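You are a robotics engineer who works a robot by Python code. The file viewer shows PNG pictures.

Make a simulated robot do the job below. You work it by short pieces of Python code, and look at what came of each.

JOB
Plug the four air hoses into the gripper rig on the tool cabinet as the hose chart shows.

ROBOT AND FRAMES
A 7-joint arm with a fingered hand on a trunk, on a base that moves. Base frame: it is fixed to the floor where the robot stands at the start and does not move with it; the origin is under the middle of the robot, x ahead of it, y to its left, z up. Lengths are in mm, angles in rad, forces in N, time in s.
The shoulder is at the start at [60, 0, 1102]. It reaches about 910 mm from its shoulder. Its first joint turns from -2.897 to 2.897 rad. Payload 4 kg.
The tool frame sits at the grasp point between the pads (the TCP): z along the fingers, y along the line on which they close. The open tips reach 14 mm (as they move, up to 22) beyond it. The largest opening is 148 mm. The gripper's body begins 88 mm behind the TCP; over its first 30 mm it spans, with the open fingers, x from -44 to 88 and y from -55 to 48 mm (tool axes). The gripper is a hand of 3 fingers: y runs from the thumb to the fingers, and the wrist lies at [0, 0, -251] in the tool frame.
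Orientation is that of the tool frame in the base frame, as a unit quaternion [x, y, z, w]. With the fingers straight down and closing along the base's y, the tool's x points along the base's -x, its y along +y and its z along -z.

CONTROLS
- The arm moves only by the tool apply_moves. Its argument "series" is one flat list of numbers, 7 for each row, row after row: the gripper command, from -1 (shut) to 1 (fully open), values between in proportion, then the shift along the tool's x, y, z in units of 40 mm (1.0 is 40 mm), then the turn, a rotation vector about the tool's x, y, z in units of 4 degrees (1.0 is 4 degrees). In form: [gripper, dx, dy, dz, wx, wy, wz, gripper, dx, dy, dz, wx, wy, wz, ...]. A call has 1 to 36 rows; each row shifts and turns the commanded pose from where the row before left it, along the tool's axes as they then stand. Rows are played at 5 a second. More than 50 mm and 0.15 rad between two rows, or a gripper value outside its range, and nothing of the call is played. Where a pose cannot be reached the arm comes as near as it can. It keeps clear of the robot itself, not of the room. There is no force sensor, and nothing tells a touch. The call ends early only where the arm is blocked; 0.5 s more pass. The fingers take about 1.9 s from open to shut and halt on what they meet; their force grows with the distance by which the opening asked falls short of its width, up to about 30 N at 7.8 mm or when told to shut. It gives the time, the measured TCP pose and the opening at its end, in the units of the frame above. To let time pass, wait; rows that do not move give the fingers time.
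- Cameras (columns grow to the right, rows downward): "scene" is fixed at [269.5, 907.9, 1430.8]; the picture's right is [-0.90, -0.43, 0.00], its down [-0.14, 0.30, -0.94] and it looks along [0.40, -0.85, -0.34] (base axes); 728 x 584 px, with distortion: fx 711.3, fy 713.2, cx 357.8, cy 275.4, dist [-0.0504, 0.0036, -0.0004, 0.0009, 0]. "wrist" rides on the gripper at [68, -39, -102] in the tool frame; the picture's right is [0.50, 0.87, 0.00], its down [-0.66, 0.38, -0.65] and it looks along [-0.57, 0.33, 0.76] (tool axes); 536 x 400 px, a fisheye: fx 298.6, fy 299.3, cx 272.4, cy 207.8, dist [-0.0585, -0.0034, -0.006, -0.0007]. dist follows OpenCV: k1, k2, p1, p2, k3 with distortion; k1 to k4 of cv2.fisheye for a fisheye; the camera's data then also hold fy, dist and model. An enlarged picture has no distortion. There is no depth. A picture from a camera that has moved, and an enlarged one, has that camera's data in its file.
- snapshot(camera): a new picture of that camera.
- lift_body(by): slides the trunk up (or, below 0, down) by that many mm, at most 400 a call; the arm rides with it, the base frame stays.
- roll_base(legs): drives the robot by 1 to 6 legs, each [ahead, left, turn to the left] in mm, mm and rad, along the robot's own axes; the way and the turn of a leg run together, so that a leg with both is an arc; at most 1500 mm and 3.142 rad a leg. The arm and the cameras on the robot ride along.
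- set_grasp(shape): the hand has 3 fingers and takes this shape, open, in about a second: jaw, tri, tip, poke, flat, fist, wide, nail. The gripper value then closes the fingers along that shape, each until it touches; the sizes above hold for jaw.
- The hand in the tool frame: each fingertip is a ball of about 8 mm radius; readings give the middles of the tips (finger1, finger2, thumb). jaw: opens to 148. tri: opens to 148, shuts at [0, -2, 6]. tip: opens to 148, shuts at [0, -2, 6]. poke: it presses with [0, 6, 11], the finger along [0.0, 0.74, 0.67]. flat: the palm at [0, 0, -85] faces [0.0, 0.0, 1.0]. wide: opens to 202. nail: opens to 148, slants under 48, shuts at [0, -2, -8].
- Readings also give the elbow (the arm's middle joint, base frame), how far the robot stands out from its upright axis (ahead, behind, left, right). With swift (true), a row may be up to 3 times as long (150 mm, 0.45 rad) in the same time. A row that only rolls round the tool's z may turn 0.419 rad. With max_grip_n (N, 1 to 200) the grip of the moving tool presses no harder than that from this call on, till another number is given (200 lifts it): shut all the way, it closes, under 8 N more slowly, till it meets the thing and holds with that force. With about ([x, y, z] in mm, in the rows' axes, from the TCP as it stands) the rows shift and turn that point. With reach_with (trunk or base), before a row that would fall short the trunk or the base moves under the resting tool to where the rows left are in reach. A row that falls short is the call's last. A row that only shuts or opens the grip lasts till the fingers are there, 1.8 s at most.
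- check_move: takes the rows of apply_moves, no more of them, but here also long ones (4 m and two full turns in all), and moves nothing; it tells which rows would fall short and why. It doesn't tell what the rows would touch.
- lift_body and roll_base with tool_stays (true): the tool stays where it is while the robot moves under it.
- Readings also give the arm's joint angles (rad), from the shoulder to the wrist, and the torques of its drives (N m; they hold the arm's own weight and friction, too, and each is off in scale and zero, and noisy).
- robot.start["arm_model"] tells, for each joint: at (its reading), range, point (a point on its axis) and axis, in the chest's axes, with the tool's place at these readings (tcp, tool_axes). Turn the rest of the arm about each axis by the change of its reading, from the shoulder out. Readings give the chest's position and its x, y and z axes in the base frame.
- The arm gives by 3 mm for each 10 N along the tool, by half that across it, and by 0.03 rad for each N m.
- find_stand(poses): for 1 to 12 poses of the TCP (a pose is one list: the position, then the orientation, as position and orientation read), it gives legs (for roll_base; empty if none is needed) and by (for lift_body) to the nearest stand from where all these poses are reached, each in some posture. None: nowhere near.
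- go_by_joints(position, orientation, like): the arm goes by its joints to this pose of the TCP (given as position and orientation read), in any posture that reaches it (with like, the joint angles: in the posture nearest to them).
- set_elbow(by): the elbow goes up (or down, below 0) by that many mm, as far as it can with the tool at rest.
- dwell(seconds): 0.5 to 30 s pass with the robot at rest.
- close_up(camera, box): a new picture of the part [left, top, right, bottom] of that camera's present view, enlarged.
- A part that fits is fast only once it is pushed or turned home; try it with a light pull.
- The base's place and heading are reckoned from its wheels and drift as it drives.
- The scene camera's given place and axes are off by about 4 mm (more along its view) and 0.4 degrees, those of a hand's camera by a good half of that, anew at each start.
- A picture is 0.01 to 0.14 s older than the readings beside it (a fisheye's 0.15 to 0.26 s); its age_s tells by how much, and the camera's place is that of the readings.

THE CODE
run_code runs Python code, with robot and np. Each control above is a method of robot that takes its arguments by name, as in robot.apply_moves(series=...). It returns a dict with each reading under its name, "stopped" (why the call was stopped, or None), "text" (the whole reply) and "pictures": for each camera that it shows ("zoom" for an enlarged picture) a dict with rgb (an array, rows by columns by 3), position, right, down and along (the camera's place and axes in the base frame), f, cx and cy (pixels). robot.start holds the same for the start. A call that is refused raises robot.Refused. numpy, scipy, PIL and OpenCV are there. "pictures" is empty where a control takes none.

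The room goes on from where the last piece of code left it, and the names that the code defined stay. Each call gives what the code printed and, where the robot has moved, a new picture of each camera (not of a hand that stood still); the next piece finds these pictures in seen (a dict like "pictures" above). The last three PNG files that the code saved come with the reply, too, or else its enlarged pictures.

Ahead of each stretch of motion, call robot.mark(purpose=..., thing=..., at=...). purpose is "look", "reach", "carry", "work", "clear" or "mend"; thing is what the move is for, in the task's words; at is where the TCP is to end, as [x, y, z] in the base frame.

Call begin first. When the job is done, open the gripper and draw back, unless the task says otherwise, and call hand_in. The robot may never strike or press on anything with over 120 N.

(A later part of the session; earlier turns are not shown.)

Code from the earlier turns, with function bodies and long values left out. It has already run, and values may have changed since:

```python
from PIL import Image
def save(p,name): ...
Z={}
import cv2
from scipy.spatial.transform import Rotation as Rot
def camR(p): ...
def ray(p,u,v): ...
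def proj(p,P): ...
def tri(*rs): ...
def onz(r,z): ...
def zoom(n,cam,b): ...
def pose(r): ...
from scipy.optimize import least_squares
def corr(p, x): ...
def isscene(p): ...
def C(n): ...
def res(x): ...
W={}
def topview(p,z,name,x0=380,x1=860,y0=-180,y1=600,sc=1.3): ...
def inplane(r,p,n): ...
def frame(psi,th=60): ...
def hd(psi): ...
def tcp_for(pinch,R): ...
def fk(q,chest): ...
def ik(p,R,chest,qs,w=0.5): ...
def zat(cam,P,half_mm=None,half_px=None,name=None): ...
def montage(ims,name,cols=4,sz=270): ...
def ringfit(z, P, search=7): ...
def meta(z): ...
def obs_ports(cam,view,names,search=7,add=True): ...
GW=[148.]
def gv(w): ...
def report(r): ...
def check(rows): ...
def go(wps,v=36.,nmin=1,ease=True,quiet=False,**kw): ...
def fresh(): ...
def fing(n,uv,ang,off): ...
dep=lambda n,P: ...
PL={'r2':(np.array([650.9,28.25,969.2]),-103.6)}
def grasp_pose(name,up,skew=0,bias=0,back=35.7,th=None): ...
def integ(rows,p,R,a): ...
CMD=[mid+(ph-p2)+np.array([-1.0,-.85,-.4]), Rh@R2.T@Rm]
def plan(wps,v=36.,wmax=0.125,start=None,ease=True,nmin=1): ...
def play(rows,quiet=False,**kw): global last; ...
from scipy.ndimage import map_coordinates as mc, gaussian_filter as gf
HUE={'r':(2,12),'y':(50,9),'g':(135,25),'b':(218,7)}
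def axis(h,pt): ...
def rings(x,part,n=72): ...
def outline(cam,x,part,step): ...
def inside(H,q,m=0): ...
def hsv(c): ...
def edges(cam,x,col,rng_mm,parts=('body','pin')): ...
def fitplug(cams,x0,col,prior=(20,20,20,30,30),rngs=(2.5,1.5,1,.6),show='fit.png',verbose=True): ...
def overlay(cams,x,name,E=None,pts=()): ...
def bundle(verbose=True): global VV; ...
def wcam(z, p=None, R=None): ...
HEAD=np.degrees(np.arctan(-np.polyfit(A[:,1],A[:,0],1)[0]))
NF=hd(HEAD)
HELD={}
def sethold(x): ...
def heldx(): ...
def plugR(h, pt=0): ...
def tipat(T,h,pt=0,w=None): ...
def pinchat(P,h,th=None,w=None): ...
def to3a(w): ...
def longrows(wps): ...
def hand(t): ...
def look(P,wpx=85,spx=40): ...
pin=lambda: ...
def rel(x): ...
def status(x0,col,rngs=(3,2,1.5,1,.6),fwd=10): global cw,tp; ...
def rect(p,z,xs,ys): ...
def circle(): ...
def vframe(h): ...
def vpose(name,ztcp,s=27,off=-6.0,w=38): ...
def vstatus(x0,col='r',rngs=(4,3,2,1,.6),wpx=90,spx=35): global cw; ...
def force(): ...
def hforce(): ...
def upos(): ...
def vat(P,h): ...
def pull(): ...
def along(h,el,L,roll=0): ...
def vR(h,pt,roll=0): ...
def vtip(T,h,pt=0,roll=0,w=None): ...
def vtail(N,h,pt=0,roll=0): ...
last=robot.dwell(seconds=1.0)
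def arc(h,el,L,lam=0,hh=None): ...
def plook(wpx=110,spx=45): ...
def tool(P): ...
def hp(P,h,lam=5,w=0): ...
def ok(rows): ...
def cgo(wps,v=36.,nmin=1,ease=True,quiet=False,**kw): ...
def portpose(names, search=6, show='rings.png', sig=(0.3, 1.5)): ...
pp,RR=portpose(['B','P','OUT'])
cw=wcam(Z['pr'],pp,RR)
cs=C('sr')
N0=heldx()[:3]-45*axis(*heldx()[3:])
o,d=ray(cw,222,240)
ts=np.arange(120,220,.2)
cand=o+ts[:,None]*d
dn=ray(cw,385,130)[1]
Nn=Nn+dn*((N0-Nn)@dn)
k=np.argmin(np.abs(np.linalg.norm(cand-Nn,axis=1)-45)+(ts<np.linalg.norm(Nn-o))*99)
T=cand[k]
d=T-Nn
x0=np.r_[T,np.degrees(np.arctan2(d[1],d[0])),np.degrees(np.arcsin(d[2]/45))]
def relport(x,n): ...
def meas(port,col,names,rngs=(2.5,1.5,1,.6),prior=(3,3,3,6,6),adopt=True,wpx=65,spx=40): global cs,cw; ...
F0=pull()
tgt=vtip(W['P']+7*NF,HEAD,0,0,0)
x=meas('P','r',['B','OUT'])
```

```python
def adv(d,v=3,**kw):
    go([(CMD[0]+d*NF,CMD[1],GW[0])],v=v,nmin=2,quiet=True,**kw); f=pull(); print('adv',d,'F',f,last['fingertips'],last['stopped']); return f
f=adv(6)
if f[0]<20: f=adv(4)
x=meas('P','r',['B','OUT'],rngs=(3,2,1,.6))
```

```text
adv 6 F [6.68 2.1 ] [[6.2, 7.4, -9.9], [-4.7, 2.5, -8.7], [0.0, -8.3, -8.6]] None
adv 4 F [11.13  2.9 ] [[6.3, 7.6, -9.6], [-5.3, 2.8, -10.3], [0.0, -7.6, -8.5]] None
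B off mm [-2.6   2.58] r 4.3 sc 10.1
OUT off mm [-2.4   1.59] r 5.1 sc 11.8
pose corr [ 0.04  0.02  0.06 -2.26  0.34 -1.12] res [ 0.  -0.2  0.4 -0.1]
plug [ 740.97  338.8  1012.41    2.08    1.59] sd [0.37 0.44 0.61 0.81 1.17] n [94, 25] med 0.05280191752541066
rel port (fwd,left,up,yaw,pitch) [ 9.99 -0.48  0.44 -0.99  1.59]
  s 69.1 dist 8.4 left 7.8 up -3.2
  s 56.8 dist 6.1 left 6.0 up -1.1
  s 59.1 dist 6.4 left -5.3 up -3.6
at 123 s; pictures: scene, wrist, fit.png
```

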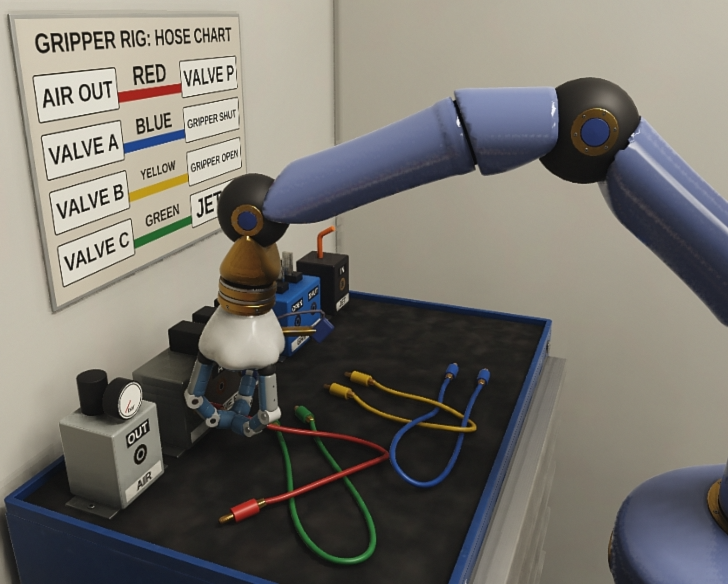

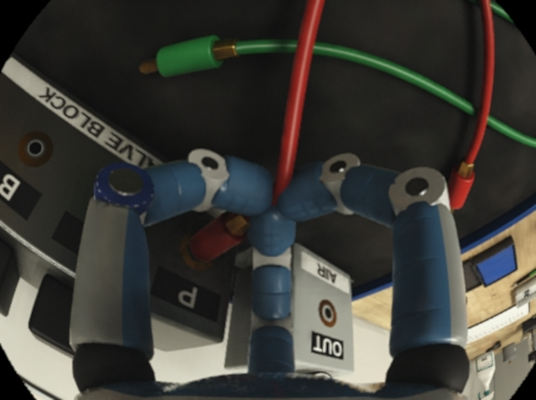

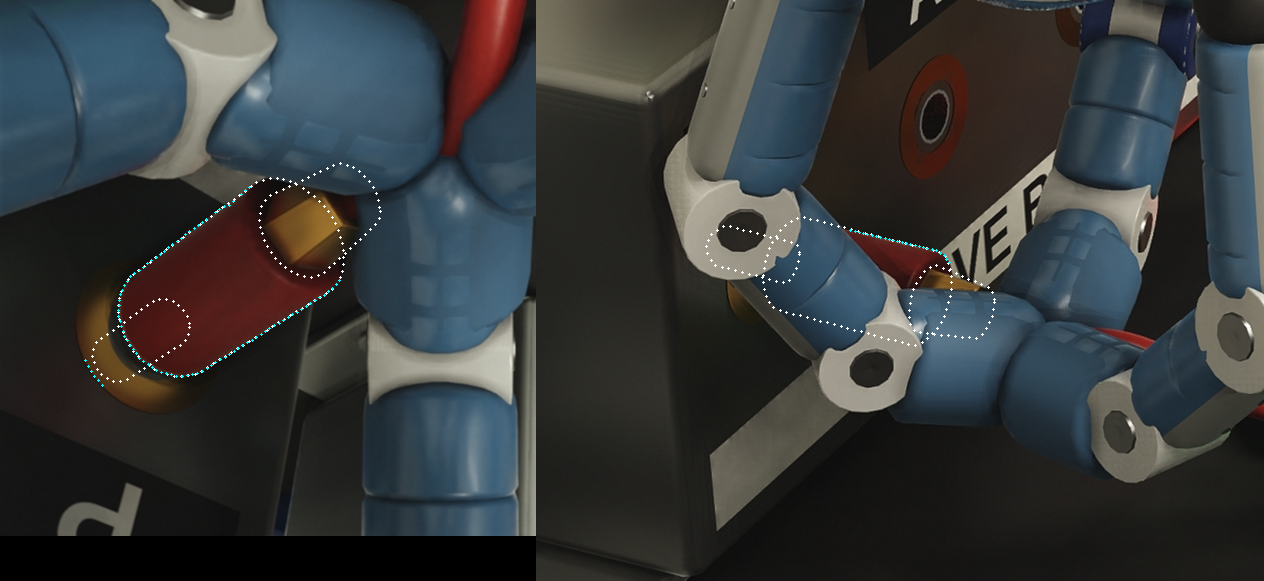

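```python
f=adv(4)
if f[0]<20: f=adv(3)
HELD['t']=HELD['t']-3*HELD['a']
x=meas('P','r',['B','OUT'],rngs=(3,2,1,.6))
```

```text
adv 4 F [10.09  3.05] [[4.8, 8.1, -10.5], [-4.7, 3.7, -10.1], [0.0, -7.6, -8.5]] None
adv 3 F [14.24  3.97] [[4.8, 8.1, -10.5], [-4.7, 3.7, -10.1], [0.0, -7.6, -8.5]] None
B off mm [1.88 0.37] r 4.3 sc 10.5
OUT off mm [-1.26  1.02] r 5.08 sc 11.9
pose corr [-0.33 -0.04  0.24 -1.15 -0.71  0.26] res [-0.3  0.3  0.5 -0.6]
plug [ 745.76  339.1  1012.11    2.63    0.96] sd [0.46 0.38 0.5  0.71 0.95] n [67, 26] med 0.04841331051457423
rel port (fwd,left,up,yaw,pitch) [14.8  -0.44  0.14 -0.44  0.96]
  s 66.8 dist 8.9 left 8.6 up -2.3
  s 56.5 dist 6.8 left 6.7 up -1.5
  s 58.1 dist 6.5 left -5.4 up -3.7
at 125 s; pictures: scene, wrist, fit.png
```

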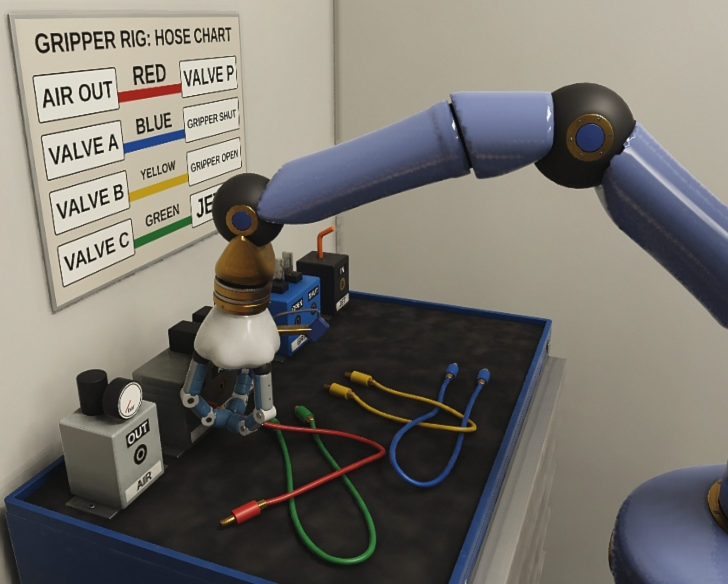

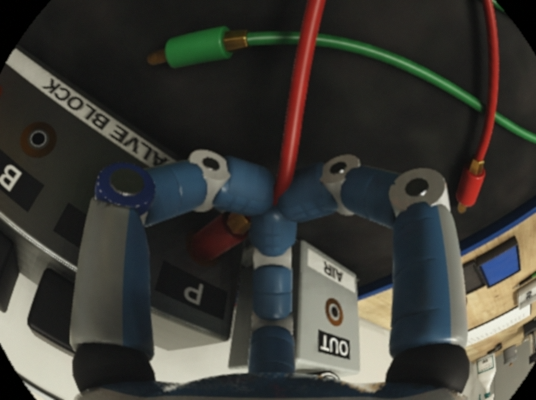

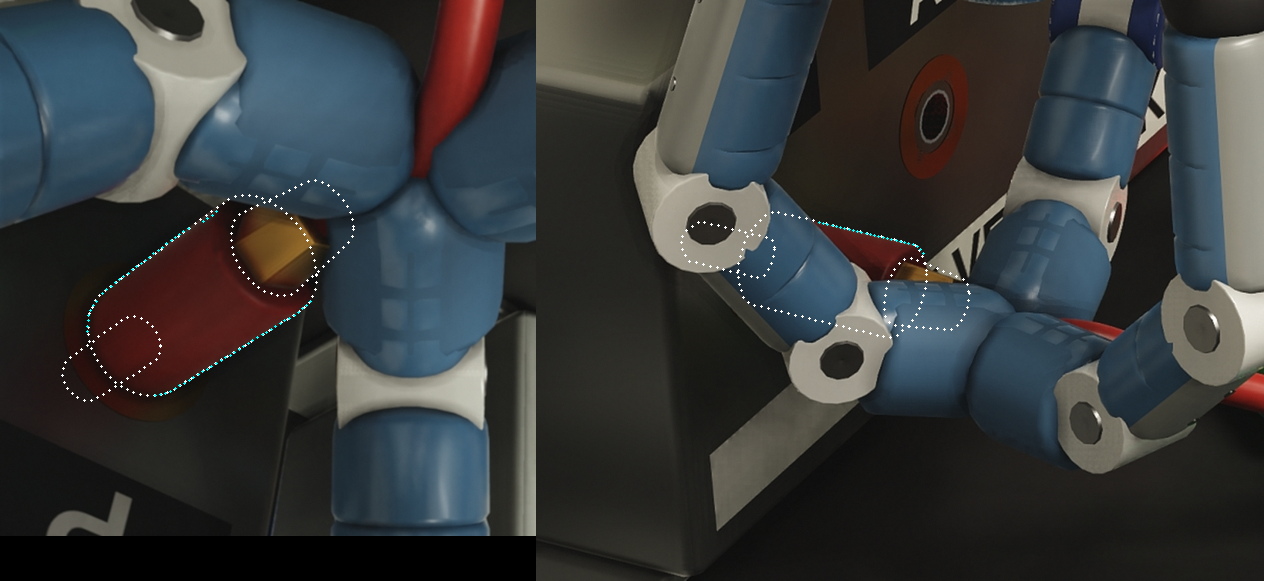

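```python
f=adv(2); sethold(x)
f=adv(-11,v=4)
HELD['t']=CMD[1].T@(x[:3]-CMD[0]-4*NF*(-1)*0)
look(W['P']-25*NF,wpx=65,spx=40); pp,RR=portpose(['B','OUT'],search=9,show=None,sig=(0.2,4.0)); CMD[0],CMD[1]=pp,RR
cw=wcam(Z['pr']); cs=C('sr'); x2=fitplug([cw,cs],x,'r',prior=(3,3,3,6,6),rngs=(3,2,1,.6)); print(relport(x2,'P')); rel(x2)
```

```text
adv 2 F [16.27  4.67] [[4.8, 8.1, -10.5], [-5.9, 4.7, -9.6], [0.0, -7.6, -8.5]] None
held tip [-55.67 -16.2   -5.  ] axis [-0.96 -0.25  0.13]
adv -11 F [0.43 0.75] [[4.8, 8.1, -10.5], [-5.9, 4.7, -9.6], [0.0, -7.6, -8.5]] None
B off mm [ 2.04 -6.15] r 4.32 sc 10.2
OUT off mm [ 5.91 -2.42] r 4.73 sc 11.7
pose corr [ 0.05  0.   -0.05  6.38  0.    0.76] res [ 0.  -0.  -0.1  0.1]
plug [ 745.63  339.23 1012.19    2.69    0.7 ] sd [0.4  0.38 0.53 0.7  0.99] n [65, 24] med 0.06301925837954316
[14.67 -0.3   0.23 -0.38  0.7 ]
  s 69.3 dist 8.4 left 8.2 up -1.9
  s 58.0 dist 7.6 left 7.5 up -1.4
  s 60.5 dist 6.7 left -5.8 up -3.3
at 126 s; pictures: scene, wrist, fit.png
```

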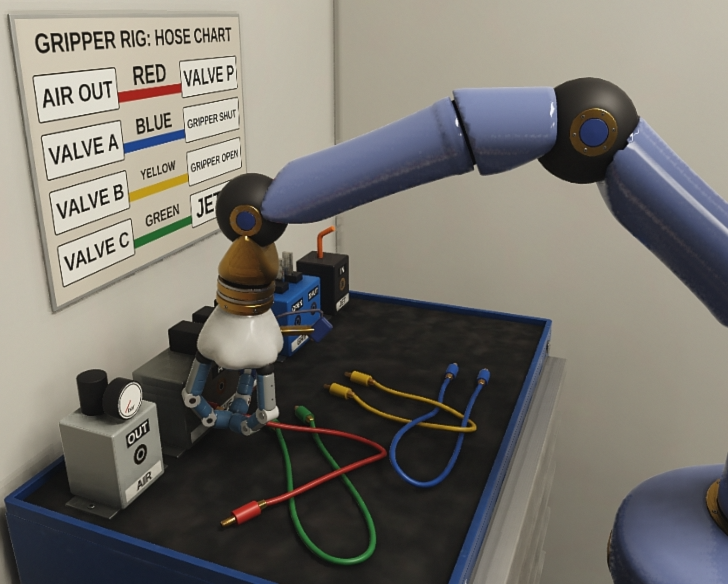

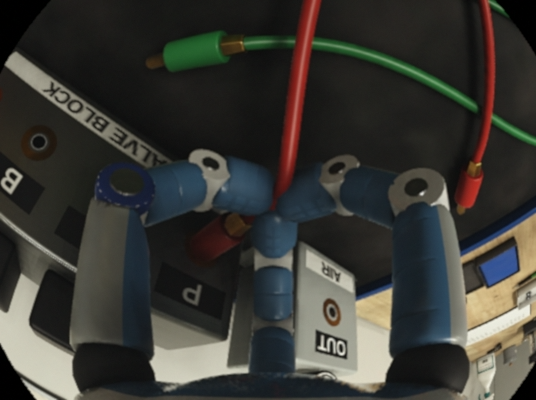

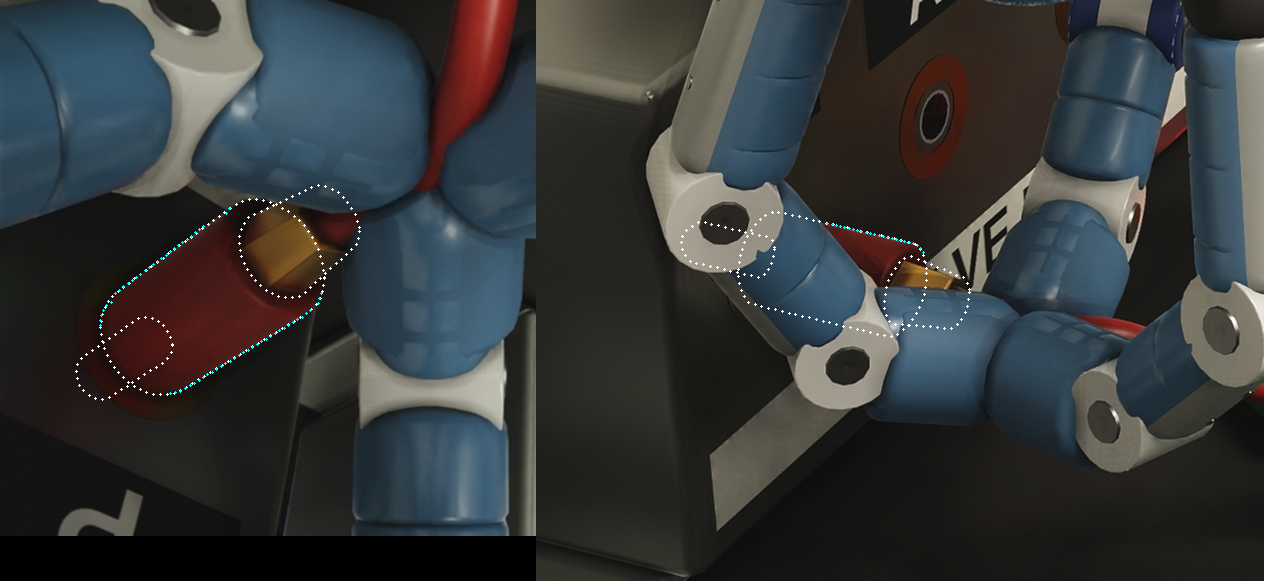

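```python
f=adv(-6,v=3)
zat('scene',W['P']-25*NF,half_px=40,name='sr'); fresh(); zat('wrist',W['P']-25*NF,half_px=65,name='pr')
pp,RR=portpose(['B','OUT'],search=7,show=None,sig=(0.2,4.0))
cw=wcam(Z['pr'],pp,RR); cs=C('sr'); x2=fitplug([cw,cs],x,'r',prior=(3,3,3,6,6),rngs=(3,2,1,.6)); print(relport(x2,'P'))
```

```text
adv -6 F [-9.75 -1.75] [[5.5, 6.4, -9.6], [-5.9, 4.7, -9.6], [0.0, -7.6, -8.5]] None
B off mm [ 1.36 -1.  ] r 4.26 sc 10.5
OUT off mm [3.03 0.02] r 4.66 sc 12.3
pose corr [ 0.04  0.   -0.04  2.66 -0.76 -0.43] res [ 0.  -0.  -0.1  0.1]
plug [ 745.7   339.31 1012.51    3.6     1.77] sd [0.4  0.43 0.59 0.73 1.07] n [81, 20] med 0.07709313212243887
[14.74 -0.22  0.54  0.52  1.77]
at 127 s; pictures: scene, wrist, fit.png
```

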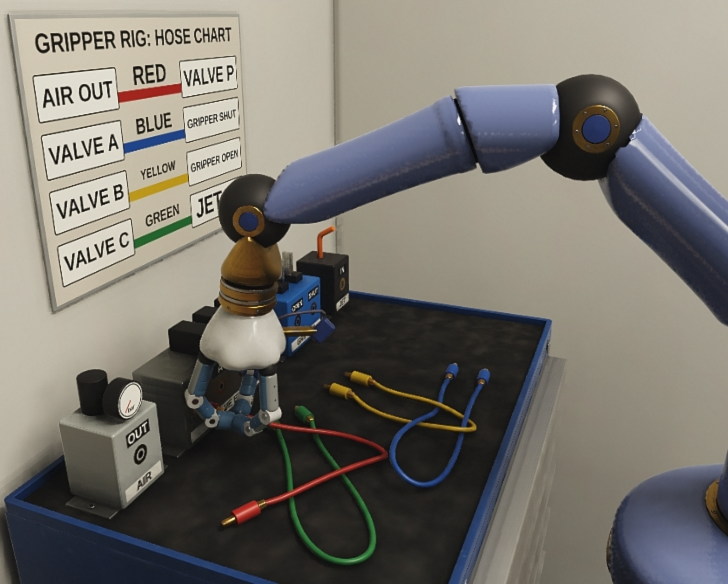

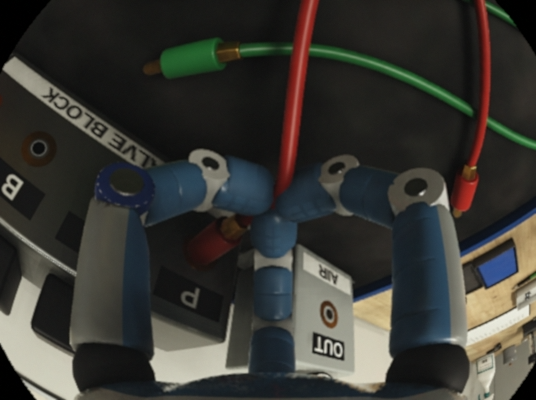

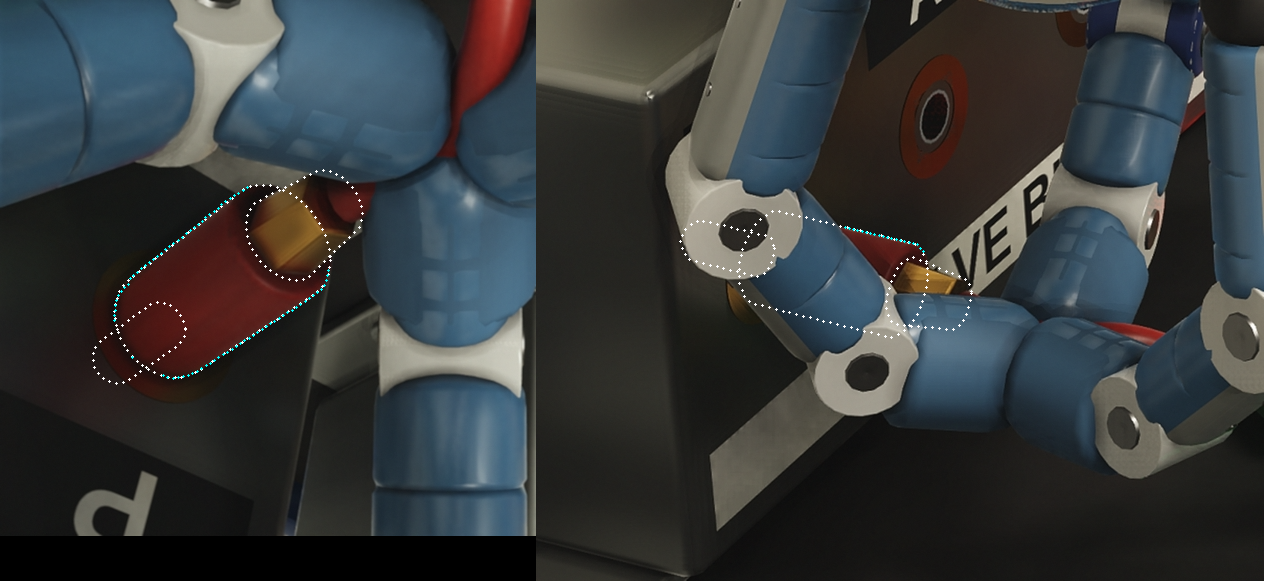

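```python
import linecache
ks=[k for k in linecache.cache if k.startswith('code')]
print(len(ks),ks[-25:])
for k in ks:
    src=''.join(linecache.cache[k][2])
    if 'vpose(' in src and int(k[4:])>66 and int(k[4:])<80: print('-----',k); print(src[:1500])
z=zoom('a','scene',[195,465,305,553])
```

```text
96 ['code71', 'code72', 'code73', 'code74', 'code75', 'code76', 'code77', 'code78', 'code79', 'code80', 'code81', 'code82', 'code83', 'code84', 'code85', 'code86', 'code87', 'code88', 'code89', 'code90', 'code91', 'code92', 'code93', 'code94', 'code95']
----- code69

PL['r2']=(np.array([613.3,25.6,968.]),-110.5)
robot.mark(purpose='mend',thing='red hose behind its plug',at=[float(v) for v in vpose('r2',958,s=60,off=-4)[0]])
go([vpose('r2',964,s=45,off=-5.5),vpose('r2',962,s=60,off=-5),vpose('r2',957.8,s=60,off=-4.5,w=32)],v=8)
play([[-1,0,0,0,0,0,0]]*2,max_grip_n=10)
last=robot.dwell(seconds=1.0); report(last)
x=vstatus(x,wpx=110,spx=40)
at 127 s; pictures: a.png
```

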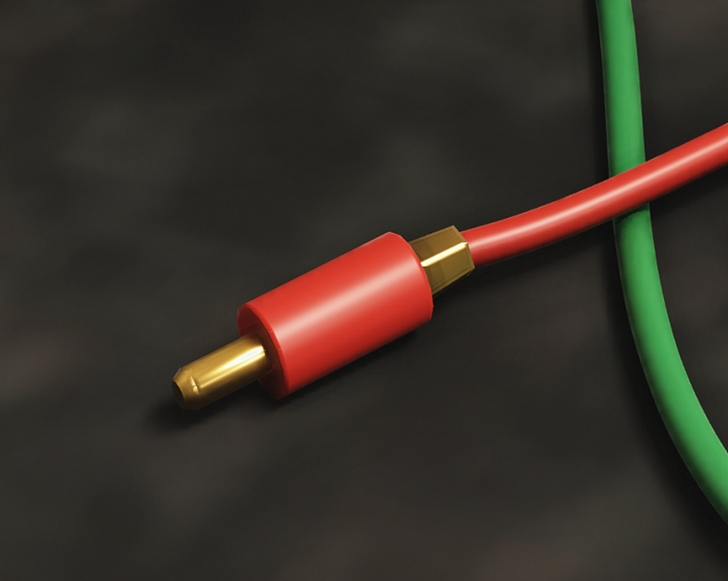

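```python
CMD[0]=CMD[0]  # commanded pose stays as reckoned with no load
cs=C('a'); T=onz(ray(cs,186,388),969.3); N=onz(ray(cs,470,245),970); d=T-N; print(T,N,np.linalg.norm(d))
x0=np.r_[T,np.degrees(np.arctan2(d[1],d[0])),0]
zw=zat('wrist',(T+N)/2,half_px=45); xr=fitplug([cs,wcam(zw,pp,RR)],x0,'r',prior=(5,5,2,10,5))
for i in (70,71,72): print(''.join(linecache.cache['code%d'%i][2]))
```

```text
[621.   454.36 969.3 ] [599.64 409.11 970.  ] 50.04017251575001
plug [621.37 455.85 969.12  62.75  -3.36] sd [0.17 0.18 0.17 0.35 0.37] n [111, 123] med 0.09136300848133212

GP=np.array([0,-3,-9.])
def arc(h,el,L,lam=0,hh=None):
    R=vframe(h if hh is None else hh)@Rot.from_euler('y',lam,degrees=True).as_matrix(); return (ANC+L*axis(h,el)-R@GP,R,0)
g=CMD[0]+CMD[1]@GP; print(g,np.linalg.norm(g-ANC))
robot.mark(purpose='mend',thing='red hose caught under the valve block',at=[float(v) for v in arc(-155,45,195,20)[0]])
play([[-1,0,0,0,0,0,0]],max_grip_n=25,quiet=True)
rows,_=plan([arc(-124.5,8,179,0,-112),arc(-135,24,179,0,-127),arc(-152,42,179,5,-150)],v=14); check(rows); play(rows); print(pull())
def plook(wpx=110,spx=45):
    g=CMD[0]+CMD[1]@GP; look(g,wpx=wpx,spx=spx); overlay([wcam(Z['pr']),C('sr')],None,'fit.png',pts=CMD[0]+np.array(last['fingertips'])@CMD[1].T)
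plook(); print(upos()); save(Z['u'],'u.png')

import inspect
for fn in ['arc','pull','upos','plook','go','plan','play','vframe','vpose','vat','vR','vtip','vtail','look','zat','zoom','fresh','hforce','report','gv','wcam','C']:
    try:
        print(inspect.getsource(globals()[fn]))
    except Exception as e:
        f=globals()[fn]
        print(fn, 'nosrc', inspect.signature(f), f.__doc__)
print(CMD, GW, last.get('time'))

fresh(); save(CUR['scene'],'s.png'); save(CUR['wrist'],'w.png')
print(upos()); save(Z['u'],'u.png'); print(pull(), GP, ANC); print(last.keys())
at 127 s; pictures: fit.png
```

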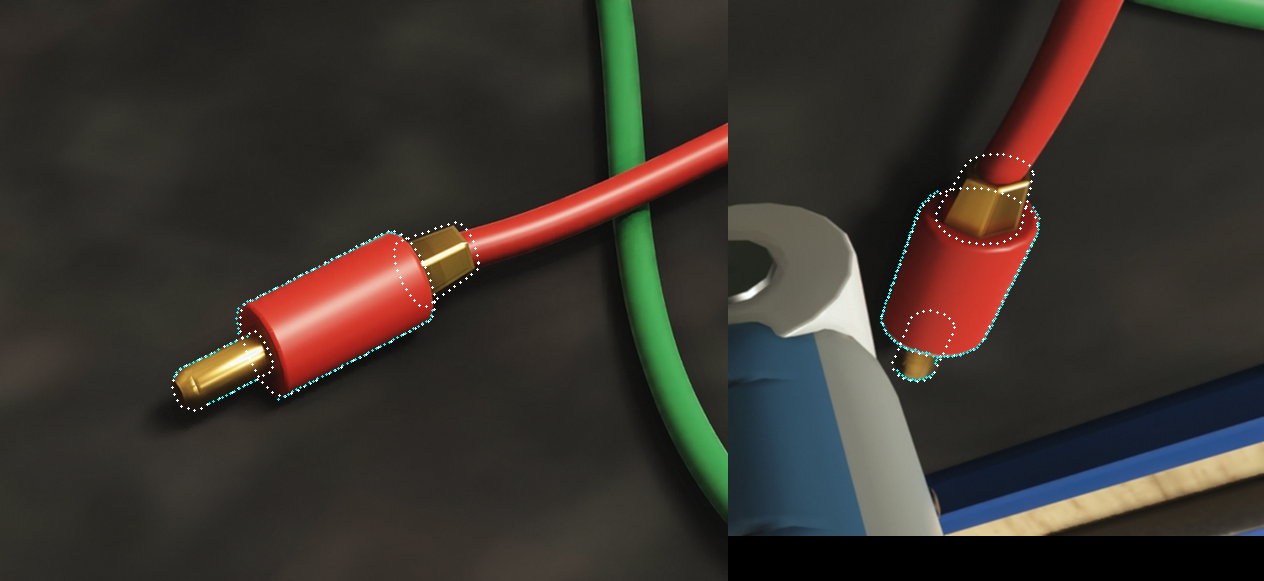

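```python
PL['r1']=(xr[:3].copy(),xr[3])
def release(w=24,back=9,up=38):
    p,R=CMD[0].copy(),CMD[1].copy()
    rows=[[gv(w),0,0,0,0,0,0]]
    d=R.T@(-back/2*NF)/40
    rows+=[[gv(w),*d,0,0,0]]*2
    return rows,(p-back*NF,R)
def leave(wps,w=24,back=9,v=30,**kw):
    rows,st=release(w,back); g=GW[0]; GW[0]=w
    r2,_=plan(wps,v=v,start=st); GW[0]=g
    rows=np.vstack([rows,r2]); assert ok(rows); return play(rows,**kw)
hov=vpose('r1',992,s=61,off=-4.5,w=24)
robot.mark(purpose='clear',thing='red hose at VALVE P',at=[float(v) for v in CMD[0]-22*NF+[0,0,35]])
p,R=CMD[0].copy(),CMD[1].copy()
rows,st=release(24,9); play(rows,quiet=True); print(last['grip_width'],last['fingertips'],pull())
robot.mark(purpose='reach',thing='red hose, second plug',at=[float(v) for v in vpose('r1',961,s=61,off=-4.5)[0]])
cgo([(p-16*NF+[0,0,24],R,24),hp([640,372,1034],35,-3,24),hov],v=26)
look(xr[:3]-55*hd(xr[3]),wpx=90,spx=45); cw=wcam(Z['pr']); cs=C('sr'); xr=fitplug([cw,cs],xr,'r',prior=(5,5,2,10,5),rngs=(4,3,2,1,.6),show=None)
overlay([cw,cs],xr,'fit.png',pts=CMD[0]+np.array(last['fingertips'])@CMD[1].T-[0,0,31])
```

```text
24.9 [[18.6, 9.8, -8.3], [-17.9, 10.4, -7.6], [0.9, -20.3, -8.0]] [-0.38  0.04]
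t 131.4 stopped None tcp [589.5 404.3 990.8] pinch [581.03 408.62 984.81] head -27.07 lean 0.11 roll 0.1 w 24.9
  tips [[18.6, 9.8, -8.3], [-17.9, 10.4, -7.6], [0.9, -20.3, -8.0]] 
  q [-0.229, 0.658, 0.344, 1.389, -0.227, 1.133, -2.068] elbow [331.6, 238.0, 1346.1] 
  tq [0.22, -15.83, 1.63, -5.78, 0.01, 0.02, 0.03]
  meas-cmd [ 0.06  0.62 -1.2 ] [-0.06  0.1   0.18] fk-cmd [-1.07  0.87  0.12] chest [46.3, 171.7, 1101.1]
plug [621.68 455.55 968.46  63.06  -4.11] sd [0.2  0.19 0.25 0.44 0.55] n [87, 90] med 0.07534427598781333
at 131 s; pictures: scene, wrist, fit.png
```

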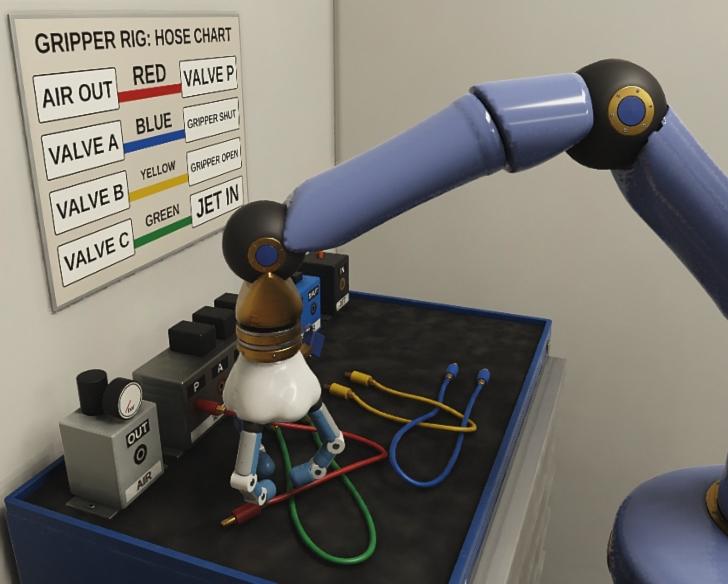

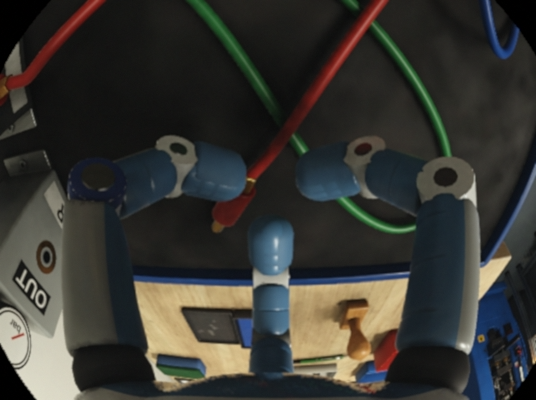

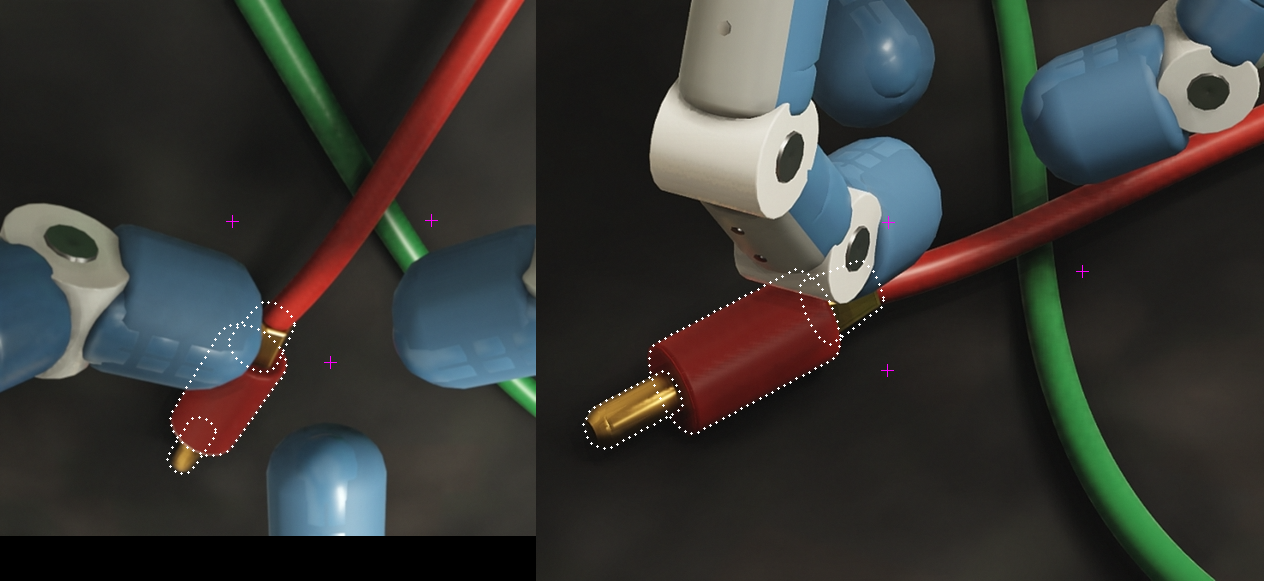

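```python
print(HUE)
from scipy.ndimage import distance_transform_edt as edt
def cmask(cam,col):
    im=gf(np.asarray(cam['rgb']).astype(np.float32),(1,1,0)); h,s,v=hsv(im.reshape(-1,3)); h0,hw=HUE[col]
    m=((np.abs((h-h0+180)%360-180)<hw)&(s>.3)&(v>.12)).reshape(im.shape[:2]).astype(np.uint8)
    return cv2.morphologyEx(m,cv2.MORPH_CLOSE,np.ones((9,9),np.uint8))>0
def dts(cams,col):
    out=[]
    for c in cams: m=cmask(c,col); out.append(gf(edt(m)-edt(~m),1.5))
    return out
def dval(cams,D,P):
    vs=[]
    for c,d in zip(cams,D):
        uv=np.atleast_2d(proj(c,P)); sc=c['f']/((P-c['position'])@c['along']); vs.append(mc(d,[uv[:,1],uv[:,0]],order=1,mode='constant',cval=-999)/sc)
    return np.array(vs)
def hoseline(cams,x,col,ss=(54,58,62,66,70,75,80,90),R=12):
    D=dts(cams,col); a=hd(x[3]); l=hd(x[3]+90); g=np.arange(-R,R+.1,.25); zz=np.arange(963,984,.25); L,U=np.meshgrid(g,zz); out=[]
    for s in ss:
        P=np.r_[x[:2],0]-s*a+L.reshape(-1,1)*l+U.reshape(-1,1)*[0,0,1]; v=dval(cams,D,P); k=np.argmax(v.sum(0)); out.append((s,L.ravel()[k],U.ravel()[k],*v[:,k]))
    return np.array(out)
print(hoseline([cw,cs],xr,'r'))
def loc(P,x): d=np.array(P)-x[:3]; return np.array([-d@hd(x[3]),d@hd(x[3]+90),P[2]])
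for uv in [(480,60),(490,150),(497,230),(503,290),(515,350),(540,430)]: print('green',loc(onz(ray(cs,*uv),965.2),xr))
```

```text
{'r': (2, 12), 'y': (50, 9), 'g': (135, 25), 'b': (218, 7)}
[[ 54.     2.   970.5    3.08   1.58]
 [ 58.     2.25 971.     3.08   2.4 ]
 [ 62.     2.5  971.5    3.02   3.  ]
 [ 66.     3.   971.5    3.04   2.93]
 [ 70.     3.25 971.5    2.97   2.8 ]
 [ 75.     3.25 971.25   2.8    2.63]
 [ 80.     3.5  971.25   2.68   2.7 ]
 [ 90.     3.5  971.     2.98   2.62]]
green [105.23 -44.09 965.2 ]
green [ 92.64 -21.66 965.2 ]
green [ 81.83  -3.05 965.2 ]
green [ 74.19  10.34 965.2 ]
green [ 67.58  23.81 965.2 ]
green [ 60.23  41.83 965.2 ]
at 131 s; pictures: none, as the robot has not moved
```

```python
def vR(h,pt,roll=0):
    a=axis(h,pt); lw=Rot.from_rotvec(a*np.radians(roll)).apply(hd(h+90)); ah=HELD['a']; l=np.cross([0,0,-1.],ah); l/=np.linalg.norm(l)
    return np.column_stack([a,lw,np.cross(a,lw)])@np.column_stack([ah,l,np.cross(ah,l)]).T
def gpose(x,z,psi=0,s=60,hl=0,w=22,c=3.5,dh=0):
    # hose grip behind the nut; psi 0: thumb alone on the right; psi -60: one finger alone on the left
    side=1 if round(psi/60)%2==0 else -1
    P=np.r_[x[:2],z]-s*hd(x[3])+(hl+side*c)*hd(x[3]+90); return (P,vframe(x[3]+psi+dh),w)
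g=gpose(xr,959,-60,s=60,hl=2.5,c=4)
robot.mark(purpose='reach',thing='red hose, second plug',at=[float(v) for v in g[0]])
cgo([gpose(xr,977,-60,s=60,hl=2.5,c=4),g],v=12)
def plook2(x,wpx=95,spx=45):
    global cw,cs
    look(x[:3]-45*hd(x[3]),wpx=wpx,spx=spx); cw=wcam(Z['pr']); cs=C('sr'); overlay([cw,cs],x,'fit.png',pts=CMD[0]+np.array(last['fingertips'])@CMD[1].T)
plook2(xr); rel(xr)
```

```text
t 134.9 stopped None tcp [594.9 400.2 961.4] pinch [594.43 409.69 955.4 ] head -87.14 lean 0.0 roll -0.0 w 22.1
  tips [[17.1, 10.8, -7.5], [-17.6, 9.0, -8.0], [0.3, -18.2, -9.1]] 
  q [-0.36, 0.688, 0.122, 1.401, -0.089, 1.058, -1.121] elbow [329.7, 260.7, 1339.2] 
  tq [-0.27, -12.34, 0.25, -4.43, -0.1, -0.29, 0.01]
  meas-cmd [-0.93 -1.18  2.4 ] [ 0.   -0.   -0.19] fk-cmd [-0.32 -0.84  2.48] chest [45.0, 170.5, 1101.5]
  s 58.9 dist 19.7 left 18.7 up -6.2
  s 43.2 dist 13.1 left -12.2 up -4.6
  s 75.7 dist 11.9 left -10.3 up -5.8
at 135 s; pictures: scene, wrist, fit.png
```

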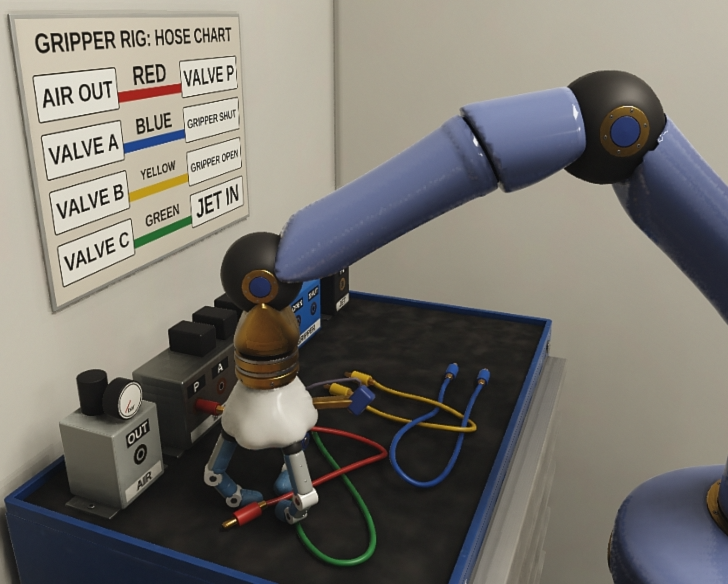

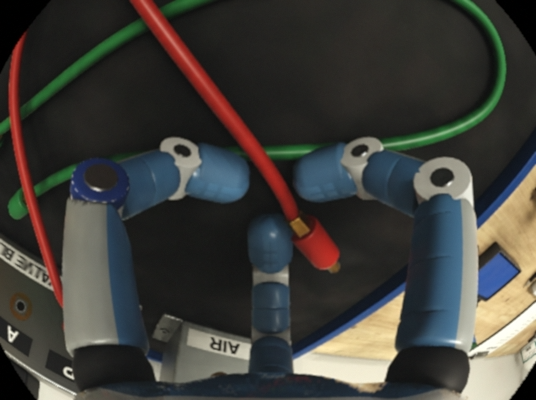

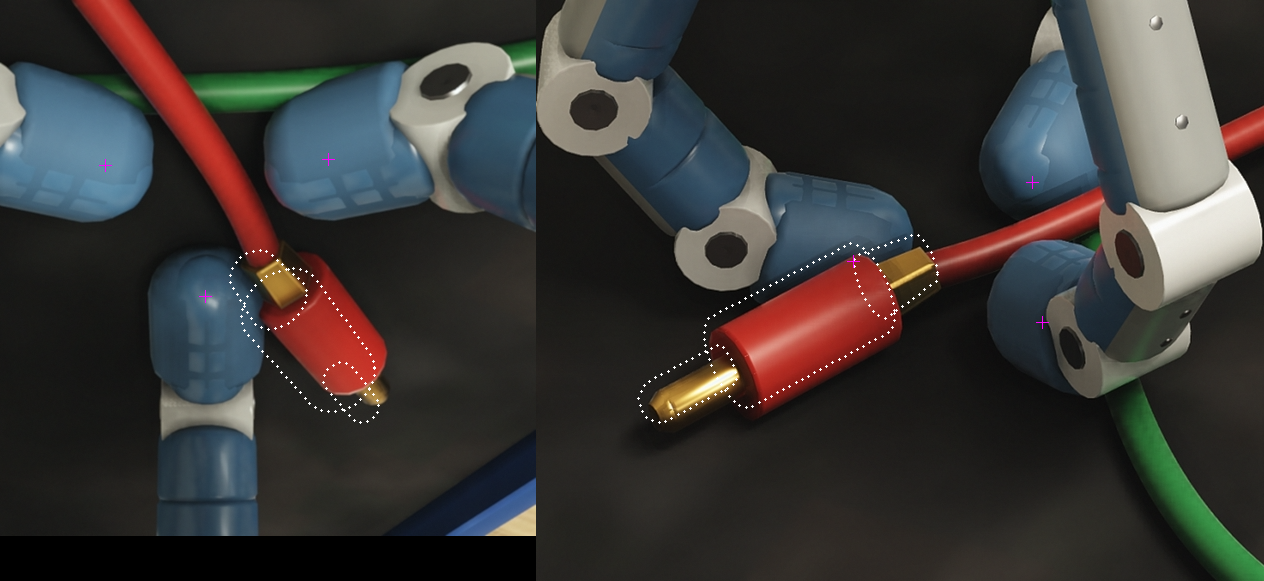

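```python
play([[-1,0,0,0,0,0,0]]*2,max_grip_n=12,quiet=True); print(last['grip_width'],last['fingertips'],last['time_s'])
look(xr[:3]-45*hd(xr[3]),wpx=95,spx=45); cw=wcam(Z['pr'],CMD[0]+[0,0,2],CMD[1]); cs=C('sr'); x=fitplug([cw,cs],xr+[-1.5,1,0,0,0],'r',prior=(5,5,5,10,10),rngs=(5,4,3,2,1,.6)); rel(x)
```

```text
13.8 [[14.1, 7.7, -6.2], [-8.7, 3.5, -6.9], [0.3, -18.2, -9.1]] 135.8
plug [614.29 461.59 965.82  70.54  -3.99] sd [0.44 0.35 0.47 0.7  0.82] n [112, 69] med 0.11361045390492955
  s 61.0 dist 14.2 left 13.3 up -4.9
  s 56.2 dist 10.1 left -9.3 up -3.8
  s 79.8 dist 9.9 left -9.3 up -3.3
at 136 s; pictures: scene, wrist, fit.png
```

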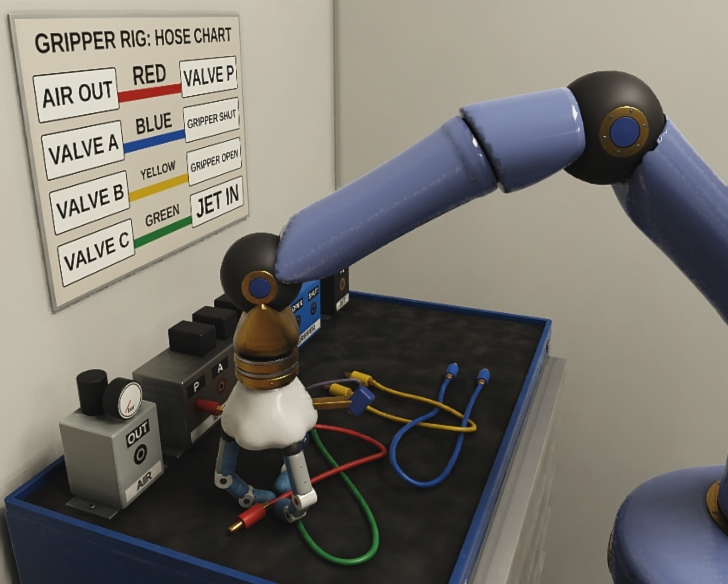

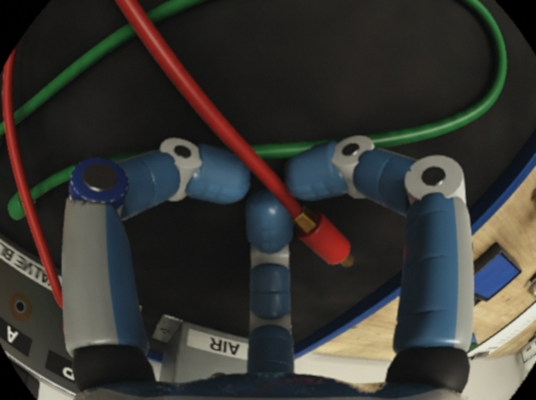

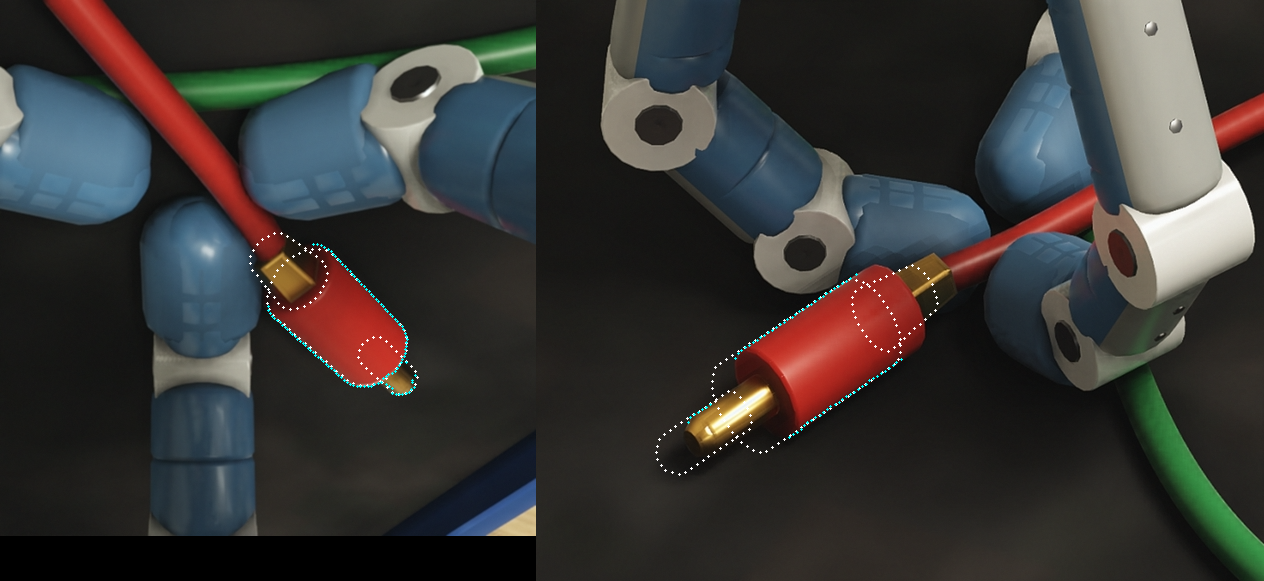

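```python
play([[-1,0,0,0,0,0,0]]*3,max_grip_n=25,quiet=True); print(last['grip_width'],last['fingertips'],last['time_s'],last['joint torques'],last['position'])
look(xr[:3]-45*hd(xr[3]),wpx=95,spx=45); cw=wcam(Z['pr'],CMD[0]+[0,0,2],CMD[1]); cs=C('sr'); overlay([cw,cs],None,'fit.png',pts=CMD[0]+[0,0,2]+np.array(last['fingertips'])@CMD[1].T)
```

```text
5.1 [[12.6, 3.4, -8.5], [-2.9, 0.2, -9.8], [0.0, -10.1, -11.3]] 137.7 [0.98, -13.74, -0.27, -4.47, -0.54, 0.15, -0.08] [594.9, 402.3, 959.0]
at 138 s; pictures: scene, wrist, fit.png
```

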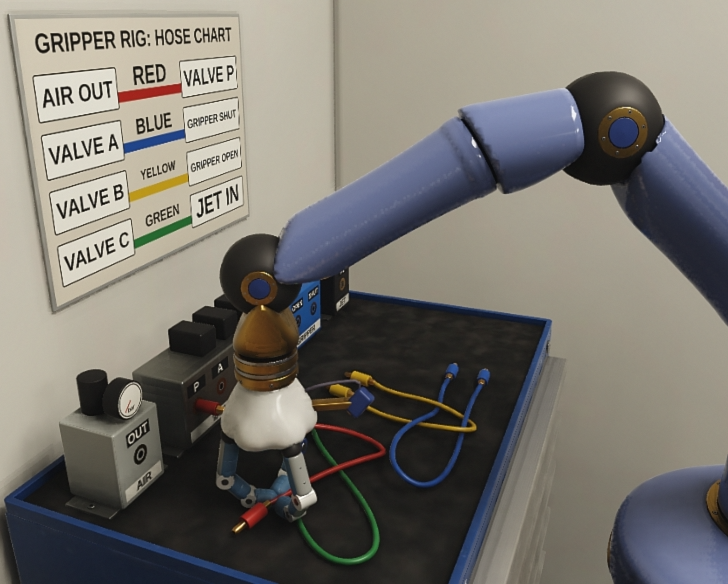

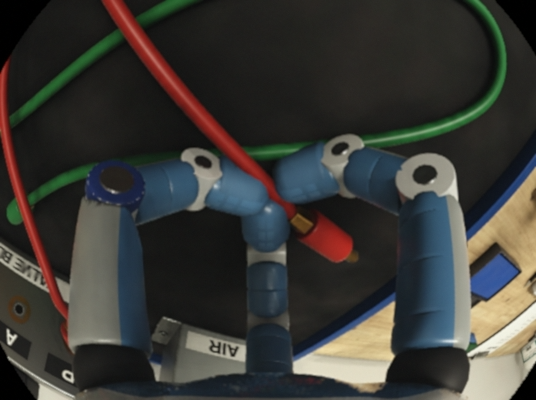

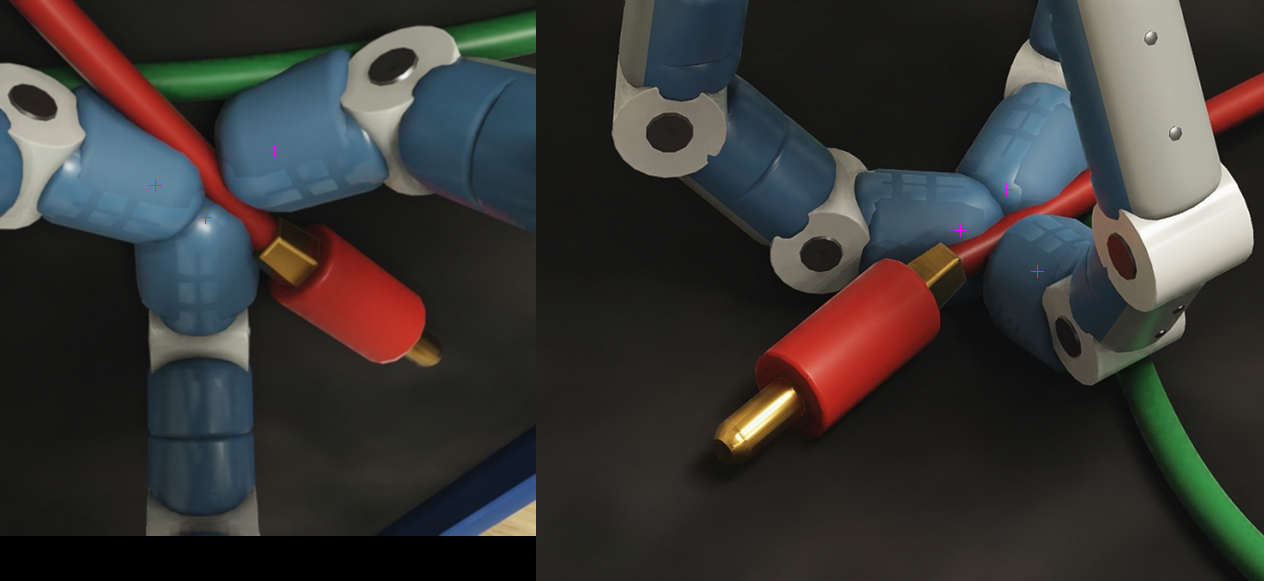

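```python
def init2(cw,cs,tw,ts,nw,ns):
    T,e1=tri(ray(cw,*tw),ray(cs,*ts)); N,e2=tri(ray(cw,*nw),ray(cs,*ns)); d=T-N; L=np.linalg.norm(d); print('tri err',e1,e2,'len',round(L,1))
    return np.r_[T,np.degrees(np.arctan2(d[1],d[0])),np.degrees(np.arcsin(d[2]/L))]
cw=wcam(Z['pr'],CMD[0]+[0,0,1],CMD[1])
x=fitplug([cw,cs],init2(cw,cs,(430,355),(192,452),(290,255),(398,275)),'r',prior=(5,5,5,10,10),show=None); rel(x); sethold(x)
pre=vtip(W['OUT']-25*NF,HEAD,0,0,0); print(pre)
robot.mark(purpose='carry',thing='red hose to AIR OUT',at=[float(v) for v in pre[0]])
mid=vtip([655,468,1005],45,0,0,0)
cgo([(CMD[0]+[1,0,16],CMD[1],0),mid,pre],v=24,max_grip_n=30)
look(W['OUT']-45*NF,wpx=75,spx=45); cw=wcam(Z['pr']); cs=C('sr'); overlay([cw,cs],heldx(),'fit.png',pts=[W['OUT']])
```

```text
tri err [0.48, 0.48] [0.35, 0.35] len 43.7
plug [605.94 458.75 967.87  77.94  -4.46] sd [0.33 0.18 0.43 0.81 1.09] n [114, 95] med 0.07975824948621847
  s 58.0 dist 12.0 left 10.9 up -4.9
  s 57.2 dist 6.0 left -4.8 up -3.5
  s 67.9 dist 5.5 left -4.7 up -2.9
held tip [-13.15  56.74  -8.87] axis [-0.26  0.96  0.08]
(array([643.3 , 436.81, 998.61]), array([[-0.31,  0.95,  0.08],
       [ 0.95,  0.31,  0.  ],
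       [-0.02,  0.08, -1.  ]]), 0)
t 141.2 stopped None tcp [642.6 435.7 997.5] pinch [652.1  438.64 992.26] head -162.14 lean 4.65 roll -1.28 w 0.9
  tips [[14.5, 1.5, -7.0], [-3.1, -0.9, -8.3], [0.1, -9.9, -9.0]] 
  q [-0.555, 0.78, -0.154, 1.122, 0.082, 1.171, 0.108] elbow [330.5, 303.6, 1315.1] 
  tq [-0.9, -17.27, -0.71, -6.39, 0.09, -0.04, 0.09]
  meas-cmd [-0.7  -1.11 -1.11] [-0.06 -0.19 -0.28] fk-cmd [-0.45 -1.24 -0.71] chest [46.6, 171.0, 1101.1]
at 141 s; pictures: scene, wrist, fit.png
```

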